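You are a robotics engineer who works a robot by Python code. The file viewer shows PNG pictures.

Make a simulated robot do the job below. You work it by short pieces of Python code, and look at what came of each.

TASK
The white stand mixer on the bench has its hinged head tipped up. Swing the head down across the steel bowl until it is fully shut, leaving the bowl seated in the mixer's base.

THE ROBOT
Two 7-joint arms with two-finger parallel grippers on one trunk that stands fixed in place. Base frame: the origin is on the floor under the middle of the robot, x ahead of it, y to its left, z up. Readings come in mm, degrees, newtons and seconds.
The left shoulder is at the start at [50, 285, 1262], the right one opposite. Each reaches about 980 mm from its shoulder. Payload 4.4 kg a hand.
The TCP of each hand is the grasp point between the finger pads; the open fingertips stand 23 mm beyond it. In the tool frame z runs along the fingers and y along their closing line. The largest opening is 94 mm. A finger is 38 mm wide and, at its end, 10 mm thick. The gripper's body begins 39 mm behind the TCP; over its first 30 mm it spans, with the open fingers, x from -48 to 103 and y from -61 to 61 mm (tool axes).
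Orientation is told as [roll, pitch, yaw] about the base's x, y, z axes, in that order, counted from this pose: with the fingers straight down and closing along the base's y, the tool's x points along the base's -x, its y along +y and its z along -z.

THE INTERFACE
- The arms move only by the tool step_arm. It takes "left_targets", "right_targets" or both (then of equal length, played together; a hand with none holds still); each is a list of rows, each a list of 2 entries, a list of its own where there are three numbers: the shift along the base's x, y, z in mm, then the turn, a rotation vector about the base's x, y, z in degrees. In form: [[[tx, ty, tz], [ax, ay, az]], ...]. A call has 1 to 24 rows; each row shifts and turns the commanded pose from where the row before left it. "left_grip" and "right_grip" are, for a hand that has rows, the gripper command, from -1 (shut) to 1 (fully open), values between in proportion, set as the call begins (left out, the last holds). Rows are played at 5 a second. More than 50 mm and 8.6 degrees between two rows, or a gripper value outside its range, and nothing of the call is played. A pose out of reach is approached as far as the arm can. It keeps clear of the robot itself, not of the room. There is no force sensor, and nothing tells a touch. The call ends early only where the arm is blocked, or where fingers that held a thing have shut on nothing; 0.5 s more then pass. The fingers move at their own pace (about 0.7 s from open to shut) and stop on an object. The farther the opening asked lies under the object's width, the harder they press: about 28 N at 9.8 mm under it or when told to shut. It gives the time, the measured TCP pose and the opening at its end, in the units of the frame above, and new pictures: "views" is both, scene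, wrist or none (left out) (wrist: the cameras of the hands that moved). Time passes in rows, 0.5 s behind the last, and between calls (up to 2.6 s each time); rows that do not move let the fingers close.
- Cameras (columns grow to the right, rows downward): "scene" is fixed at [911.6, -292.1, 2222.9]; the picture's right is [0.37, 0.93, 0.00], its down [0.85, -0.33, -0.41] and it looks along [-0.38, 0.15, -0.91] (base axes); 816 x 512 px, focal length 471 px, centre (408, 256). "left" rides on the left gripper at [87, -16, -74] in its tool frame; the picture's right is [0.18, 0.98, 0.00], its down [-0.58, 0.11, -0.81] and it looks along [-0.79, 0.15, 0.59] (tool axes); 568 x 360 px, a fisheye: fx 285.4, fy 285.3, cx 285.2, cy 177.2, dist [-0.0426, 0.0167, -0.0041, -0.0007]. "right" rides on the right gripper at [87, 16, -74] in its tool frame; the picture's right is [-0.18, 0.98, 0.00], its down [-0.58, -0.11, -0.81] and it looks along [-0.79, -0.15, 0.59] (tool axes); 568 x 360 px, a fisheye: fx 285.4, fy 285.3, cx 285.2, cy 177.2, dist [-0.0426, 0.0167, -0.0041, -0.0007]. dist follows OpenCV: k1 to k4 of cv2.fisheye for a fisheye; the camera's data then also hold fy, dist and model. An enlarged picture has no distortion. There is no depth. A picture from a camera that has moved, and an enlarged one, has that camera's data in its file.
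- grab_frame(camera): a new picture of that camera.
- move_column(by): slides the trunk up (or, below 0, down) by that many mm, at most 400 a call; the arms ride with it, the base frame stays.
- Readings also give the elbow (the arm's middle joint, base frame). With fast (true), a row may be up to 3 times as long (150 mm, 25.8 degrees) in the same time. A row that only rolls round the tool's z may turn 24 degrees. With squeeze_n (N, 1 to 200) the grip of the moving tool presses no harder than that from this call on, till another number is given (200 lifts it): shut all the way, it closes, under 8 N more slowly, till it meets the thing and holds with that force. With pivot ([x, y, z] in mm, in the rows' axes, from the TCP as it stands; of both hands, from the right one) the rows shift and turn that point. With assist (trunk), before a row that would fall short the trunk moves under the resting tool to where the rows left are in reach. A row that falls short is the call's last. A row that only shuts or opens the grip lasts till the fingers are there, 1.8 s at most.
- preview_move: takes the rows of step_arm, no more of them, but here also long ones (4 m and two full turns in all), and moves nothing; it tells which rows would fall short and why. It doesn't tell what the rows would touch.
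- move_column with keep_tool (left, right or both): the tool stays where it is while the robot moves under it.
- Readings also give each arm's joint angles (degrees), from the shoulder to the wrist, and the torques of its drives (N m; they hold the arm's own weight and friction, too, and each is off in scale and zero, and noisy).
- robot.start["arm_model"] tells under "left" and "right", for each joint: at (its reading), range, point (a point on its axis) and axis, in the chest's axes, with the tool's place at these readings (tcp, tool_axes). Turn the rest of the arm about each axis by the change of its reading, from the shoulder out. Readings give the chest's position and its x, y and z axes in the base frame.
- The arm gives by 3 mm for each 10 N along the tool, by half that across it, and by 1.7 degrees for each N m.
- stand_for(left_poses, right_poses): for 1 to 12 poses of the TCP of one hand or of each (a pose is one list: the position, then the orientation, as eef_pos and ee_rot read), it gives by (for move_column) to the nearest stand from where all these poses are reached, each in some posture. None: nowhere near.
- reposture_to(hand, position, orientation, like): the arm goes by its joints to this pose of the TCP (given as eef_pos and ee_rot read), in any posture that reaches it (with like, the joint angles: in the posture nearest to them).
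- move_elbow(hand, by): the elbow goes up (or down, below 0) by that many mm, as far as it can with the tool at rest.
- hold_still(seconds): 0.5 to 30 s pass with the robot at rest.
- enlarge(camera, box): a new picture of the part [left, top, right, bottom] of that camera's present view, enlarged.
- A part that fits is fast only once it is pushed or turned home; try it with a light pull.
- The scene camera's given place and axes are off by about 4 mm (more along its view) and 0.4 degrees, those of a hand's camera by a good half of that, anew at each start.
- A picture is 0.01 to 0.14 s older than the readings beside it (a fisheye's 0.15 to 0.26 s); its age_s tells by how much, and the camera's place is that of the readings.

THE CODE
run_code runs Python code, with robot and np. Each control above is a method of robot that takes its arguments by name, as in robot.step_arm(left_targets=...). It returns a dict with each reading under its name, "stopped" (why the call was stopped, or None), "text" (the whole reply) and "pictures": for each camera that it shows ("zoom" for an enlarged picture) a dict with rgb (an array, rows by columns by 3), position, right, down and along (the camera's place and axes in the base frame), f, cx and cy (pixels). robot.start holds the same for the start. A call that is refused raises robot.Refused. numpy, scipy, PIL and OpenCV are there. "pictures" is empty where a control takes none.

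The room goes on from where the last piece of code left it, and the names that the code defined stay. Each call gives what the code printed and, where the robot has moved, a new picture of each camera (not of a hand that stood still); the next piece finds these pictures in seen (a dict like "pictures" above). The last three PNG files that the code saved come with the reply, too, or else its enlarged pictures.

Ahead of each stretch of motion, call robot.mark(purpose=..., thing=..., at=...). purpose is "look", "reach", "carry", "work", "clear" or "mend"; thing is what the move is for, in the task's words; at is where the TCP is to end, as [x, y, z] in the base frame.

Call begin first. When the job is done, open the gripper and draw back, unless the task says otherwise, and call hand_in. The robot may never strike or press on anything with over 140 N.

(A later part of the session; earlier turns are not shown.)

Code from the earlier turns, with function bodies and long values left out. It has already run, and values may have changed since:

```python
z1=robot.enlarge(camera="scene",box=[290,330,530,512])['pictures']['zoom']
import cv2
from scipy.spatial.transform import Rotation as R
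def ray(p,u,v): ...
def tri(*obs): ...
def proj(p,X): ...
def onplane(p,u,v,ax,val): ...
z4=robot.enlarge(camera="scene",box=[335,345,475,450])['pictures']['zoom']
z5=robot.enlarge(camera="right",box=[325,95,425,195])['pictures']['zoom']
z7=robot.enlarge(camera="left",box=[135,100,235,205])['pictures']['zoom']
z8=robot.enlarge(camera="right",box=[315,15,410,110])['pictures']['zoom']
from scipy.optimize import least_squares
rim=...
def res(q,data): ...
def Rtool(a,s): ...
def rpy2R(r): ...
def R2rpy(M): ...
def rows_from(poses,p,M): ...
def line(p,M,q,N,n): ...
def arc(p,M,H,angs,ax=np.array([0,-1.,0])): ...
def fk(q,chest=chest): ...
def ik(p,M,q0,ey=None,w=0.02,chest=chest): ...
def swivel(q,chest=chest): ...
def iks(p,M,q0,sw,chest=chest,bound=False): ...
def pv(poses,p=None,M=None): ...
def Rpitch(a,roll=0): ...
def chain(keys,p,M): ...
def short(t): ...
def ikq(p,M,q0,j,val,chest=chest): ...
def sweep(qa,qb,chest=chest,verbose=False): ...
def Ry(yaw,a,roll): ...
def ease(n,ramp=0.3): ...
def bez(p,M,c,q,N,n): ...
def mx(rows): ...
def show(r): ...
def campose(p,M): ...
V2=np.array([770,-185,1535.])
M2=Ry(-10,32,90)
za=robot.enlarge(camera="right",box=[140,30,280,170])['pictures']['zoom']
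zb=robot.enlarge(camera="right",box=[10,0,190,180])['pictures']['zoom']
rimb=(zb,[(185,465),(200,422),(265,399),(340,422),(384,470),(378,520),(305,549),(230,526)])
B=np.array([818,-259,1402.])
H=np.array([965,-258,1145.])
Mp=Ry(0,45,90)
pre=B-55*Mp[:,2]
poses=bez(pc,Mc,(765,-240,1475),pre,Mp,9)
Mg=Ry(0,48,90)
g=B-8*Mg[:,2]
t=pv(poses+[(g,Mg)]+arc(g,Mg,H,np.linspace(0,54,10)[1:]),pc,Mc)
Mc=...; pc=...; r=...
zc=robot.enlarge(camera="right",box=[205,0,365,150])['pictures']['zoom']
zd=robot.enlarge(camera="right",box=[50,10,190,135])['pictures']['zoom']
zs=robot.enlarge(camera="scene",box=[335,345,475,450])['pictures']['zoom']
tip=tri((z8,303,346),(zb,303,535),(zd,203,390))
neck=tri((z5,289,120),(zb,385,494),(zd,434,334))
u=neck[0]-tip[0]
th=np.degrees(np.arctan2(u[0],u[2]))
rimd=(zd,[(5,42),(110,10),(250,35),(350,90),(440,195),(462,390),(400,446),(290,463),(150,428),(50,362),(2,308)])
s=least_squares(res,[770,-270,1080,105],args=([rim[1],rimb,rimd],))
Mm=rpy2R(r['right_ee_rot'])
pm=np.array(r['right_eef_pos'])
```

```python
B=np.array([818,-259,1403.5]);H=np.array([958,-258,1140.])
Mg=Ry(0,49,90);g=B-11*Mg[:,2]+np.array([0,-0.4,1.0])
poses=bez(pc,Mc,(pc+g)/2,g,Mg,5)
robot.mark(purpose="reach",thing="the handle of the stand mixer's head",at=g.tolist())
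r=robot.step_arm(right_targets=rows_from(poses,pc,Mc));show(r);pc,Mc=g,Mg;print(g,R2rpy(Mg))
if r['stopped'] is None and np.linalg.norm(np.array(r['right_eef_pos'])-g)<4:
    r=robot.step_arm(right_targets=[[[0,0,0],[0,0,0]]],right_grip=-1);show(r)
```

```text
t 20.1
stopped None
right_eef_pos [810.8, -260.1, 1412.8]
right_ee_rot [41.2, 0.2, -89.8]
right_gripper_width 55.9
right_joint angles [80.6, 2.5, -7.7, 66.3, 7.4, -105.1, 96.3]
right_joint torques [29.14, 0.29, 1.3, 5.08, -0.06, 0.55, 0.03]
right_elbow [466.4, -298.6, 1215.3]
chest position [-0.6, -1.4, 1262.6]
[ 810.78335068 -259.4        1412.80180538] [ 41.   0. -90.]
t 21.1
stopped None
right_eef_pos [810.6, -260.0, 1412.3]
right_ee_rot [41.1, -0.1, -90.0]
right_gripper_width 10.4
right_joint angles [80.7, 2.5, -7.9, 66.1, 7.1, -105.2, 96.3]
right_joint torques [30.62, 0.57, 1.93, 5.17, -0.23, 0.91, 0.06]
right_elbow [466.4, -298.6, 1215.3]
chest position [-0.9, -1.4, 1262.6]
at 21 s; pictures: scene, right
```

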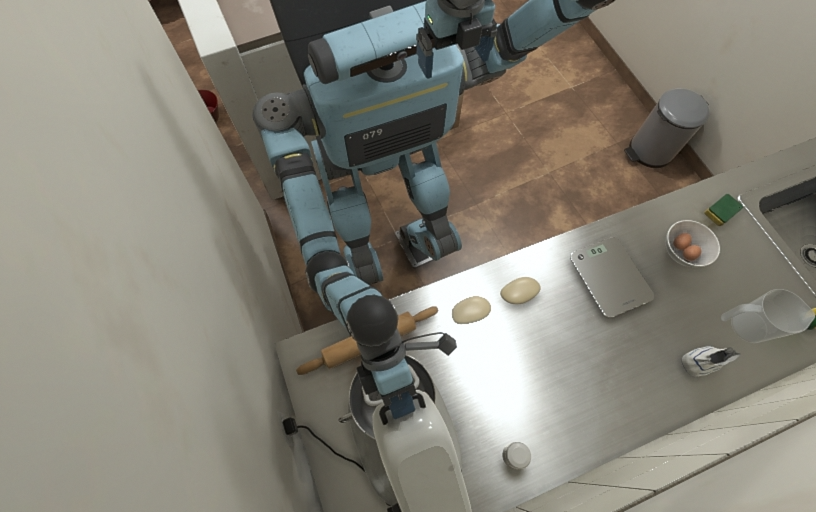

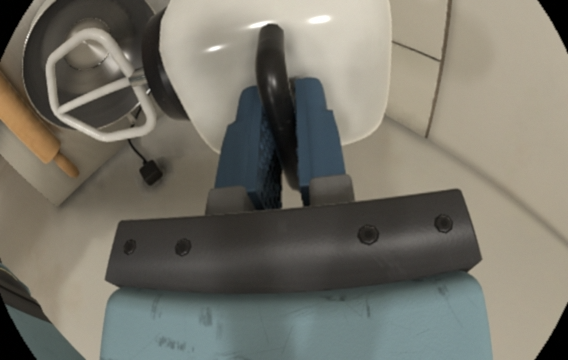

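```python
W4=seen['right']
def swing(a0,a1,n,views="wrist"):
    global pc,Mc
    poses=arc(g,Mg,H,a0+(a1-a0)*ease(n))
    r=robot.step_arm(right_targets=rows_from(poses,pc,Mc),views=views);pc,Mc=poses[-1]
    e=Mc.T@(np.array(r['right_eef_pos'])-pc);er=Mc.T@R.from_matrix(rpy2R(r['right_ee_rot'])@Mc.T).as_rotvec(degrees=True)
    show(r);print('angle',a1,'err tool',e.round(1),er.round(1));return r,e
robot.mark(purpose="work",thing="the stand mixer's hinged head",at=arc(g,Mg,H,[51])[0][0].tolist())
r,e=swing(0,2.5,3,"none")
if r['stopped'] is None and np.linalg.norm(e)<6 and r['right_gripper_width']<13:
    r,e=swing(2.5,38,15,"none")
```

```text
t 22.0
stopped None
right_eef_pos [800.6, -260.4, 1407.3]
right_ee_rot [43.6, 0.0, -90.1]
right_gripper_width 10.4
right_joint angles [78.0, 2.8, -7.8, 71.2, 6.8, -105.0, 96.7]
right_joint torques [27.19, -0.67, 1.13, 5.03, 0.46, -0.05, 0.01]
right_elbow [463.0, -304.0, 1197.1]
chest position [-0.1, -0.4, 1263.9]
angle 2.5 err tool [-1.   2.   0.2] [-0.1 -0.1  0.1]
t 25.3
stopped None
right_eef_pos [677.0, -260.1, 1264.0]
right_ee_rot [79.0, 0.0, -90.2]
right_gripper_width 10.4
right_joint angles [39.0, 7.5, -9.0, 116.1, -0.2, -75.4, 101.8]
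right_joint torques [22.35, 0.48, 2.61, 7.07, -0.41, 0.85, -0.01]
right_elbow [326.6, -338.1, 951.3]
chest position [1.0, -0.4, 1261.5]
angle 38 err tool [-0.7  0.2  3. ] [ 0.  -0.2  0. ]
at 25 s; pictures: scene, right
```

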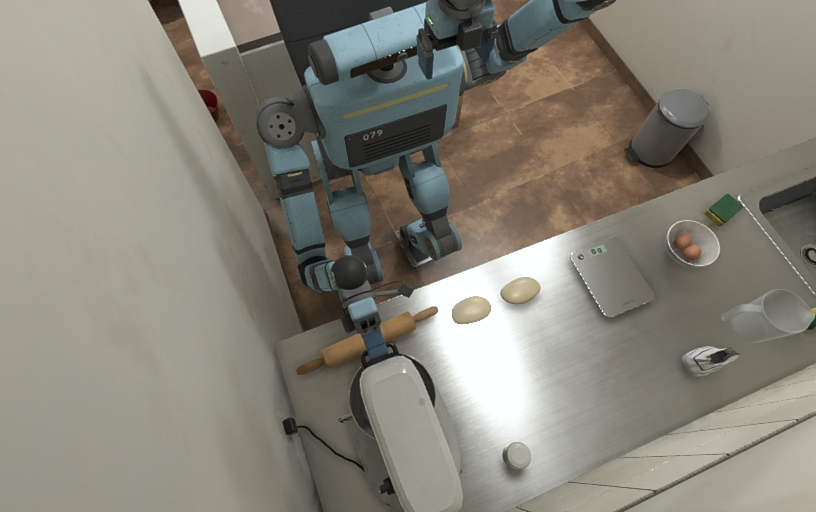

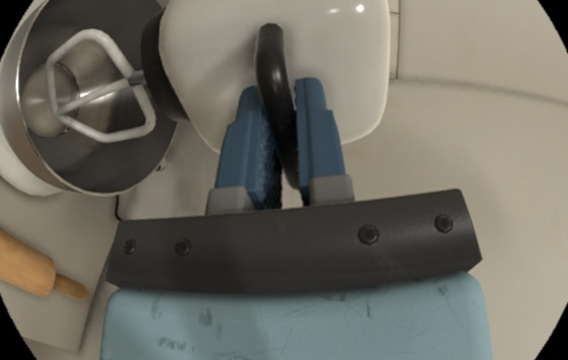

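```python
Rr=R.from_rotvec([0,-np.radians(38),0]).as_matrix()
a=np.array([810.6,-260,1412.3]);b=np.array(r['right_eef_pos'])
A=(np.eye(3)-Rr)[np.ix_([0,2],[0,2])];h=np.linalg.solve(A,(b-Rr@a)[[0,2]]);print('hinge',h)
H=np.array([h[0],-259,h[1]]);g=a
robot.mark(purpose="work",thing="the stand mixer's hinged head",at=arc(g,Mg,H,[51.5])[0][0].tolist())
r,e=swing(38,51.5,10,"none")
zl=robot.enlarge(camera="left",box=[115,40,245,170])['pictures']['zoom']
zs=robot.enlarge(camera="scene",box=[290,330,530,512])['pictures']['zoom']
```

```text
hinge [ 959.14723658 1144.14871337]
t 27.5
stopped None
right_eef_pos [656.1, -260.5, 1198.4]
right_ee_rot [92.4, 0.2, -90.3]
right_gripper_width 10.4
right_joint angles [24.5, 7.7, -8.9, 118.7, -7.1, -51.0, 105.0]
right_joint torques [12.08, -0.13, -1.73, 3.95, 0.89, -0.11, 0.09]
right_elbow [240.3, -340.5, 889.8]
chest position [-1.3, 0.1, 1262.6]
angle 51.5 err tool [-0.5  3.6 -0.6] [ 0.1 -0.3  0.2]
at 28 s; pictures: scene, right, 082_zoom.png, 083_zoom.png
```

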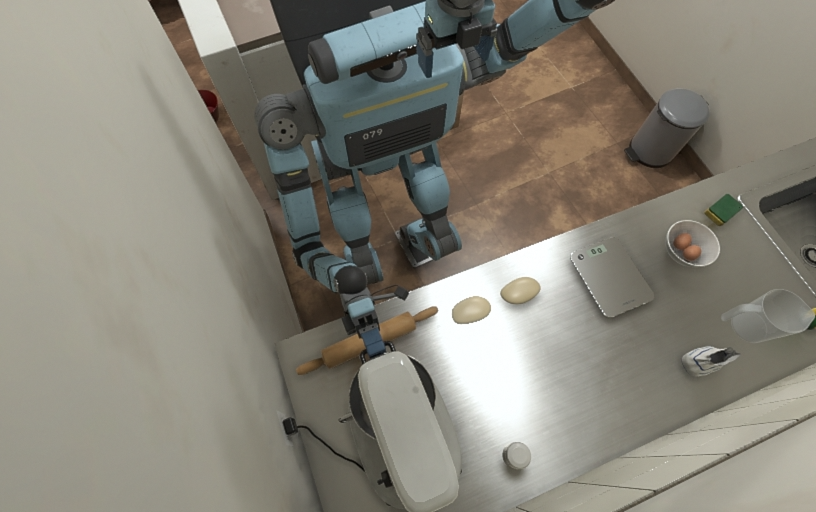

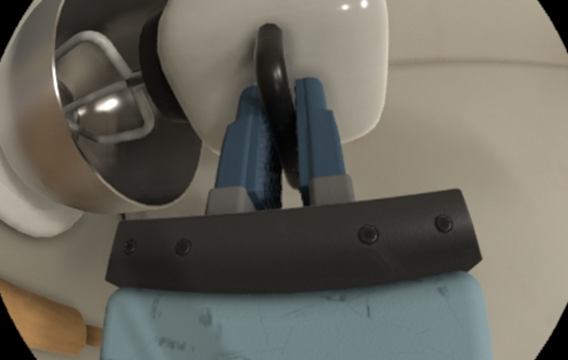

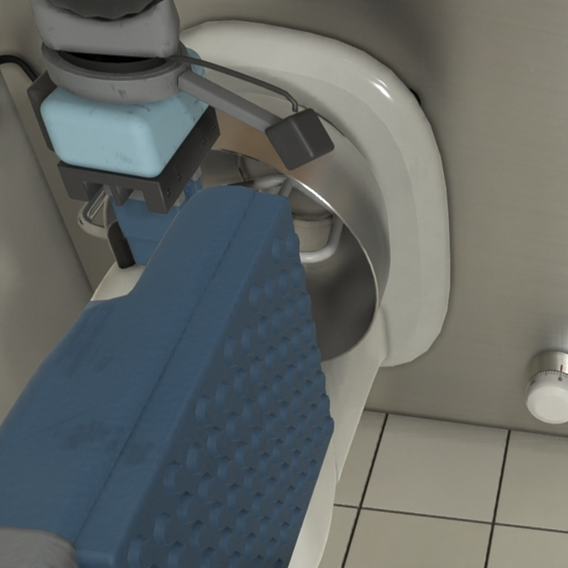

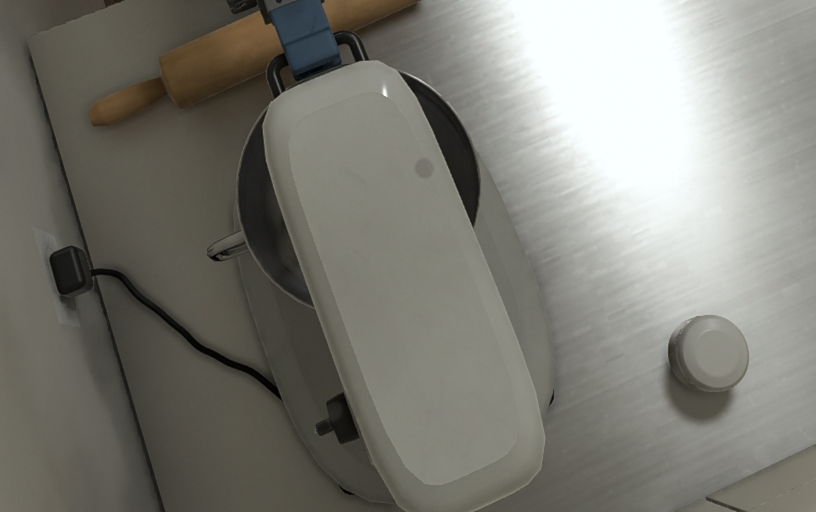

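```python
W5=seen['right']
zl2=robot.enlarge(camera="left",box=[160,125,205,175])['pictures']['zoom']
zr2=robot.enlarge(camera="right",box=[50,10,230,200])['pictures']['zoom']
```

```text
at 28 s; pictures: 085_zoom.png, 086_zoom.png
```

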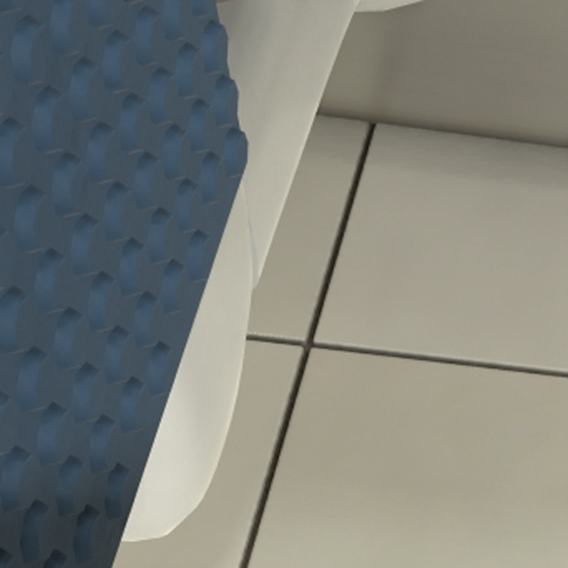

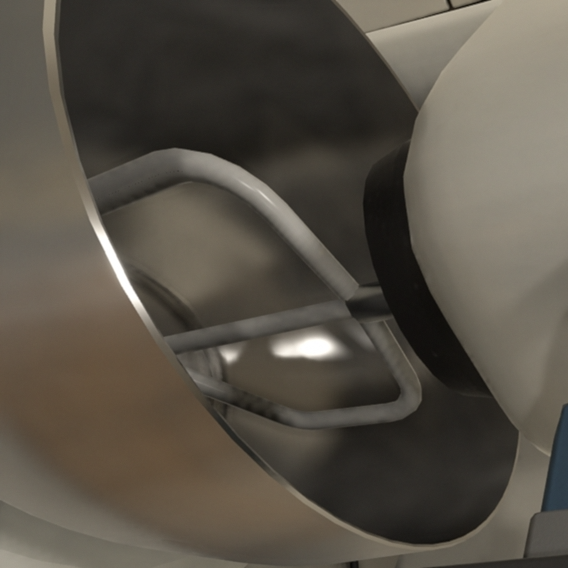

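```python
a1=onplane(zr2,180,343,1,-257);a2=onplane(zr2,350,307,1,-257);d=a2-a1;print(a1,a2,'shaft tilt',np.degrees(np.arctan2(d[0],d[2])))
before=robot.enlarge(camera="scene",box=[345,335,435,395])['pictures']['zoom']
robot.mark(purpose="work",thing="the stand mixer's hinged head",at=arc(g,Mg,H,[52.1])[0][0].tolist())
r,e=swing(51.5,52.1,2,"none")
after=robot.enlarge(camera="scene",box=[345,335,435,395])['pictures']['zoom']
zl3=robot.enlarge(camera="left",box=[115,40,245,170])['pictures']['zoom']
zr3=robot.enlarge(camera="right",box=[50,10,230,200])['pictures']['zoom']
def shift(a,b,box):
    f=lambda p:cv2.cvtColor(p['rgb'],cv2.COLOR_RGB2GRAY)[box[1]:box[3],box[0]:box[2]].astype(np.float32)
    w=np.eye(2,3,dtype=np.float32);_,w=cv2.findTransformECC(f(a),f(b),w,cv2.MOTION_TRANSLATION);return w[:,2].round(2)
print('handle leg shift px (left cam)',shift(zl,zl3,[95,258,130,295]),zl['f'])
```

```text
[ 762.5 -257.   992.2] [ 762.  -257.  1073.1] shaft tilt -0.354110321370875
t 28.3
stopped None
right_eef_pos [656.2, -260.4, 1198.2]
right_ee_rot [93.7, 0.1, -90.2]
right_gripper_width 10.4
right_joint angles [24.1, 7.4, -8.7, 118.5, -7.7, -49.2, 105.2]
right_joint torques [6.58, 0.56, -1.75, 2.13, 0.85, -1.19, 0.04]
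right_elbow [236.1, -335.6, 889.7]
chest position [-1.4, 0.3, 1262.5]
angle 52.1 err tool [-0.4  6.5  0.3] [-0.6 -0.2  0.1]
handle leg shift px (left cam) [-0.25  0.11] 899.3
at 28 s; pictures: scene, 089_zoom.png, 090_zoom.png, 091_zoom.png
```

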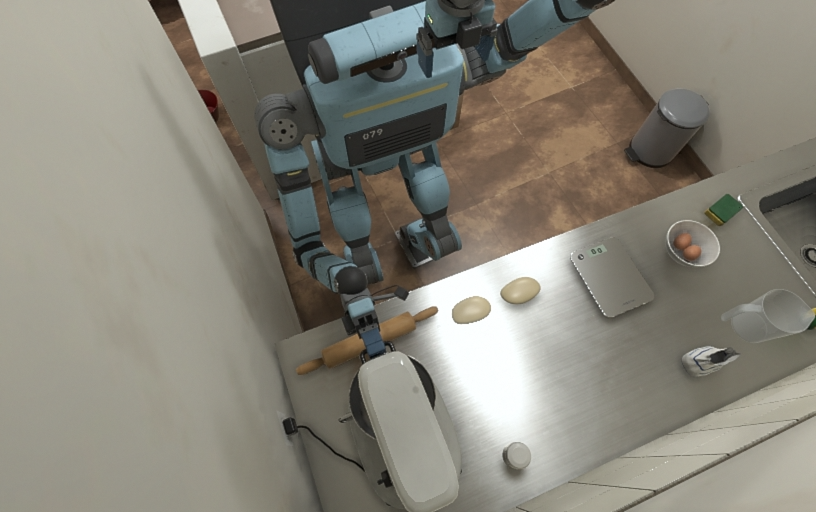

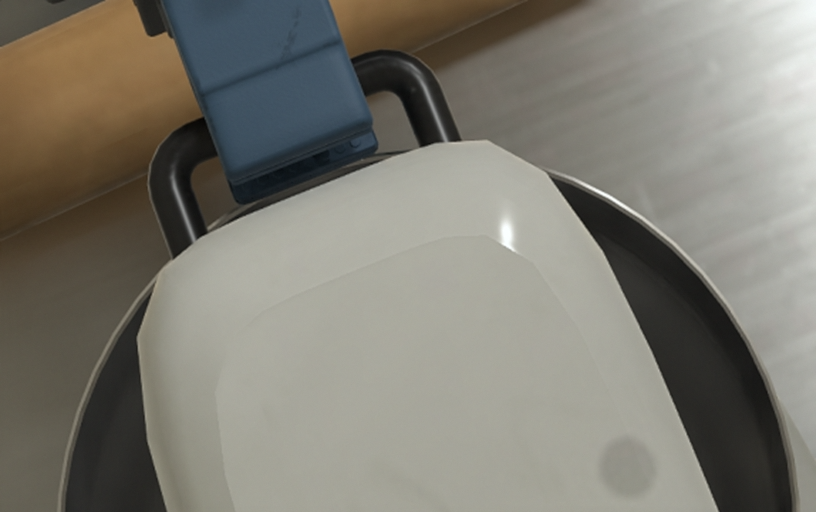

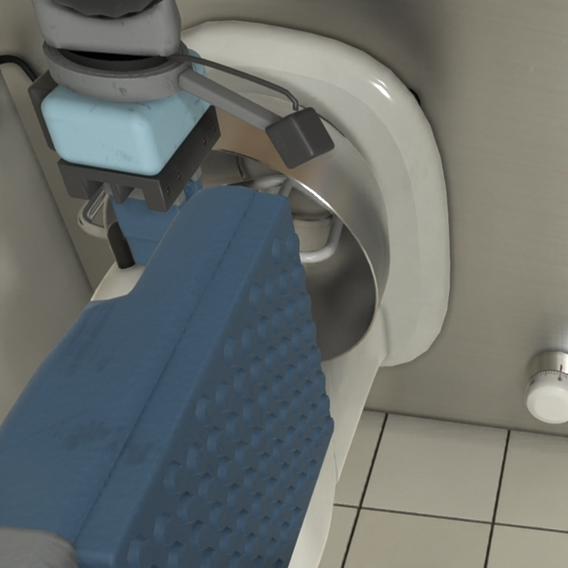

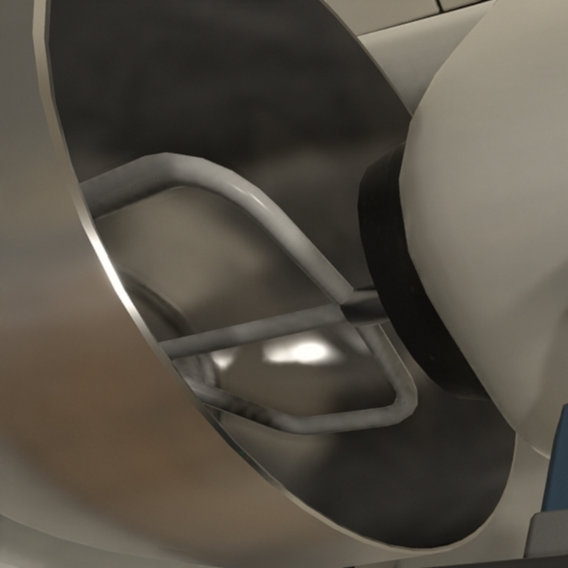

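```python
rel=pc+np.array([0,0,5.0]);out=np.array([555,-255,1260.]);Mo=Ry(0,0,90)
poses=bez(rel,Mc,(585,-260,1197),out,Mo,8)
print(pv([(rel,Mc)]+poses,pc,Mc))
robot.mark(purpose="clear",thing="the stand mixer's head",at=out.tolist())
r=robot.step_arm(right_targets=[[[0,0,5.0],[0,0,0]]],right_grip=1);show(r)
if r['right_gripper_width']>60:
    r=robot.step_arm(right_targets=rows_from(poses,rel,Mc));show(r)
fin=robot.enlarge(camera="scene",box=[345,335,435,395])['pictures']['zoom']
zs2=robot.enlarge(camera="scene",box=[290,330,530,512])['pictures']['zoom']
zl4=robot.enlarge(camera="left",box=[115,40,245,170])['pictures']['zoom']
zr4=robot.enlarge(camera="right",box=[40,0,300,150])['pictures']['zoom']
print('head shift scene px',shift(after,fin,[420,130,640,300]),fin['f'])
print('leg shift left px',shift(zl3,zl4,[85,270,120,300]))
print('bowl handle shift px',shift(z1,zs2,[200,225,250,270]))
```

```text
every row is in reach
t 29.2
stopped None
right_eef_pos [657.6, -259.5, 1196.7]
right_ee_rot [93.1, 0.0, -90.1]
right_gripper_width 93.8
right_joint angles [24.2, 8.1, -9.3, 118.8, -7.8, -50.1, 106.0]
right_joint torques [17.24, 1.79, 2.16, 5.49, -0.19, 0.73, 0.05]
right_elbow [238.9, -342.5, 890.6]
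chest position [0.6, 0.7, 1261.6]
t 31.0
stopped None
right_eef_pos [555.0, -252.6, 1261.3]
right_ee_rot [89.8, 0.1, -90.2]
right_gripper_width 93.8
right_joint angles [26.2, 7.8, -9.6, 136.1, -5.7, -72.3, 103.1]
right_joint torques [14.89, 0.55, 1.73, 3.52, -0.18, 0.75, 0.07]
right_elbow [252.0, -339.1, 898.5]
chest position [0.4, 1.0, 1261.1]
head shift scene px [-0.01 -0.01] 4018.8
leg shift left px [-0.1   0.11]
bowl handle shift px [-0.59  0.13]
at 31 s; pictures: scene, right, 097_zoom.png, 098_zoom.png, 099_zoom.png
```

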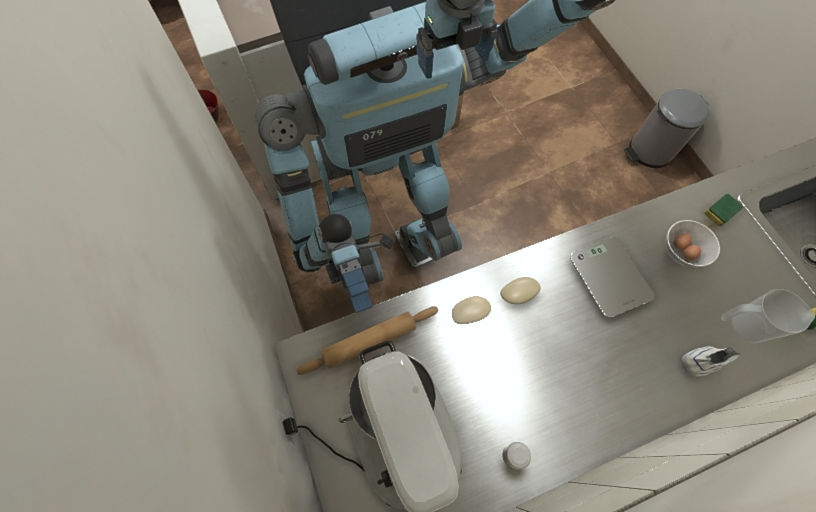

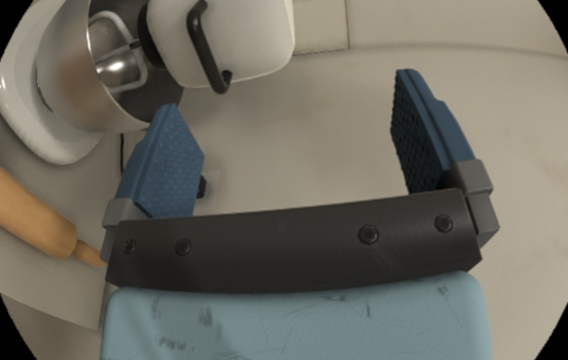

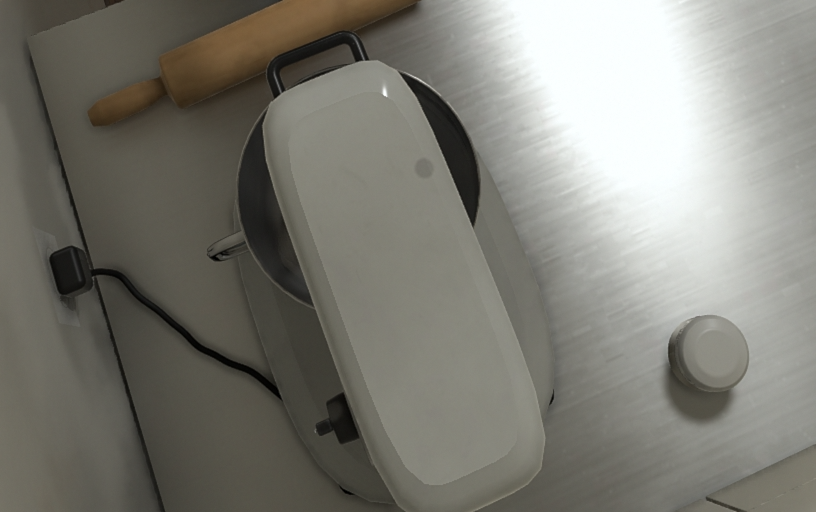

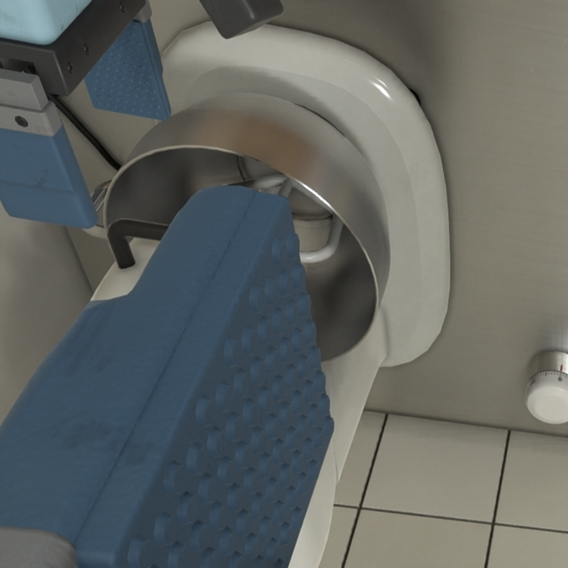

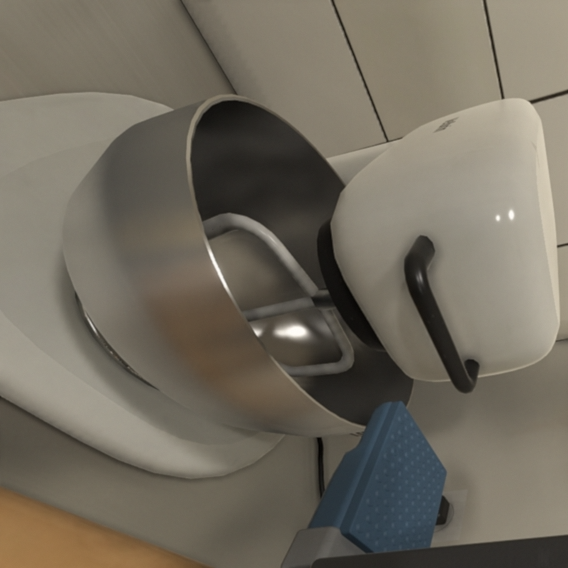

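Request:
hand_in()

```text
Handed in.
```

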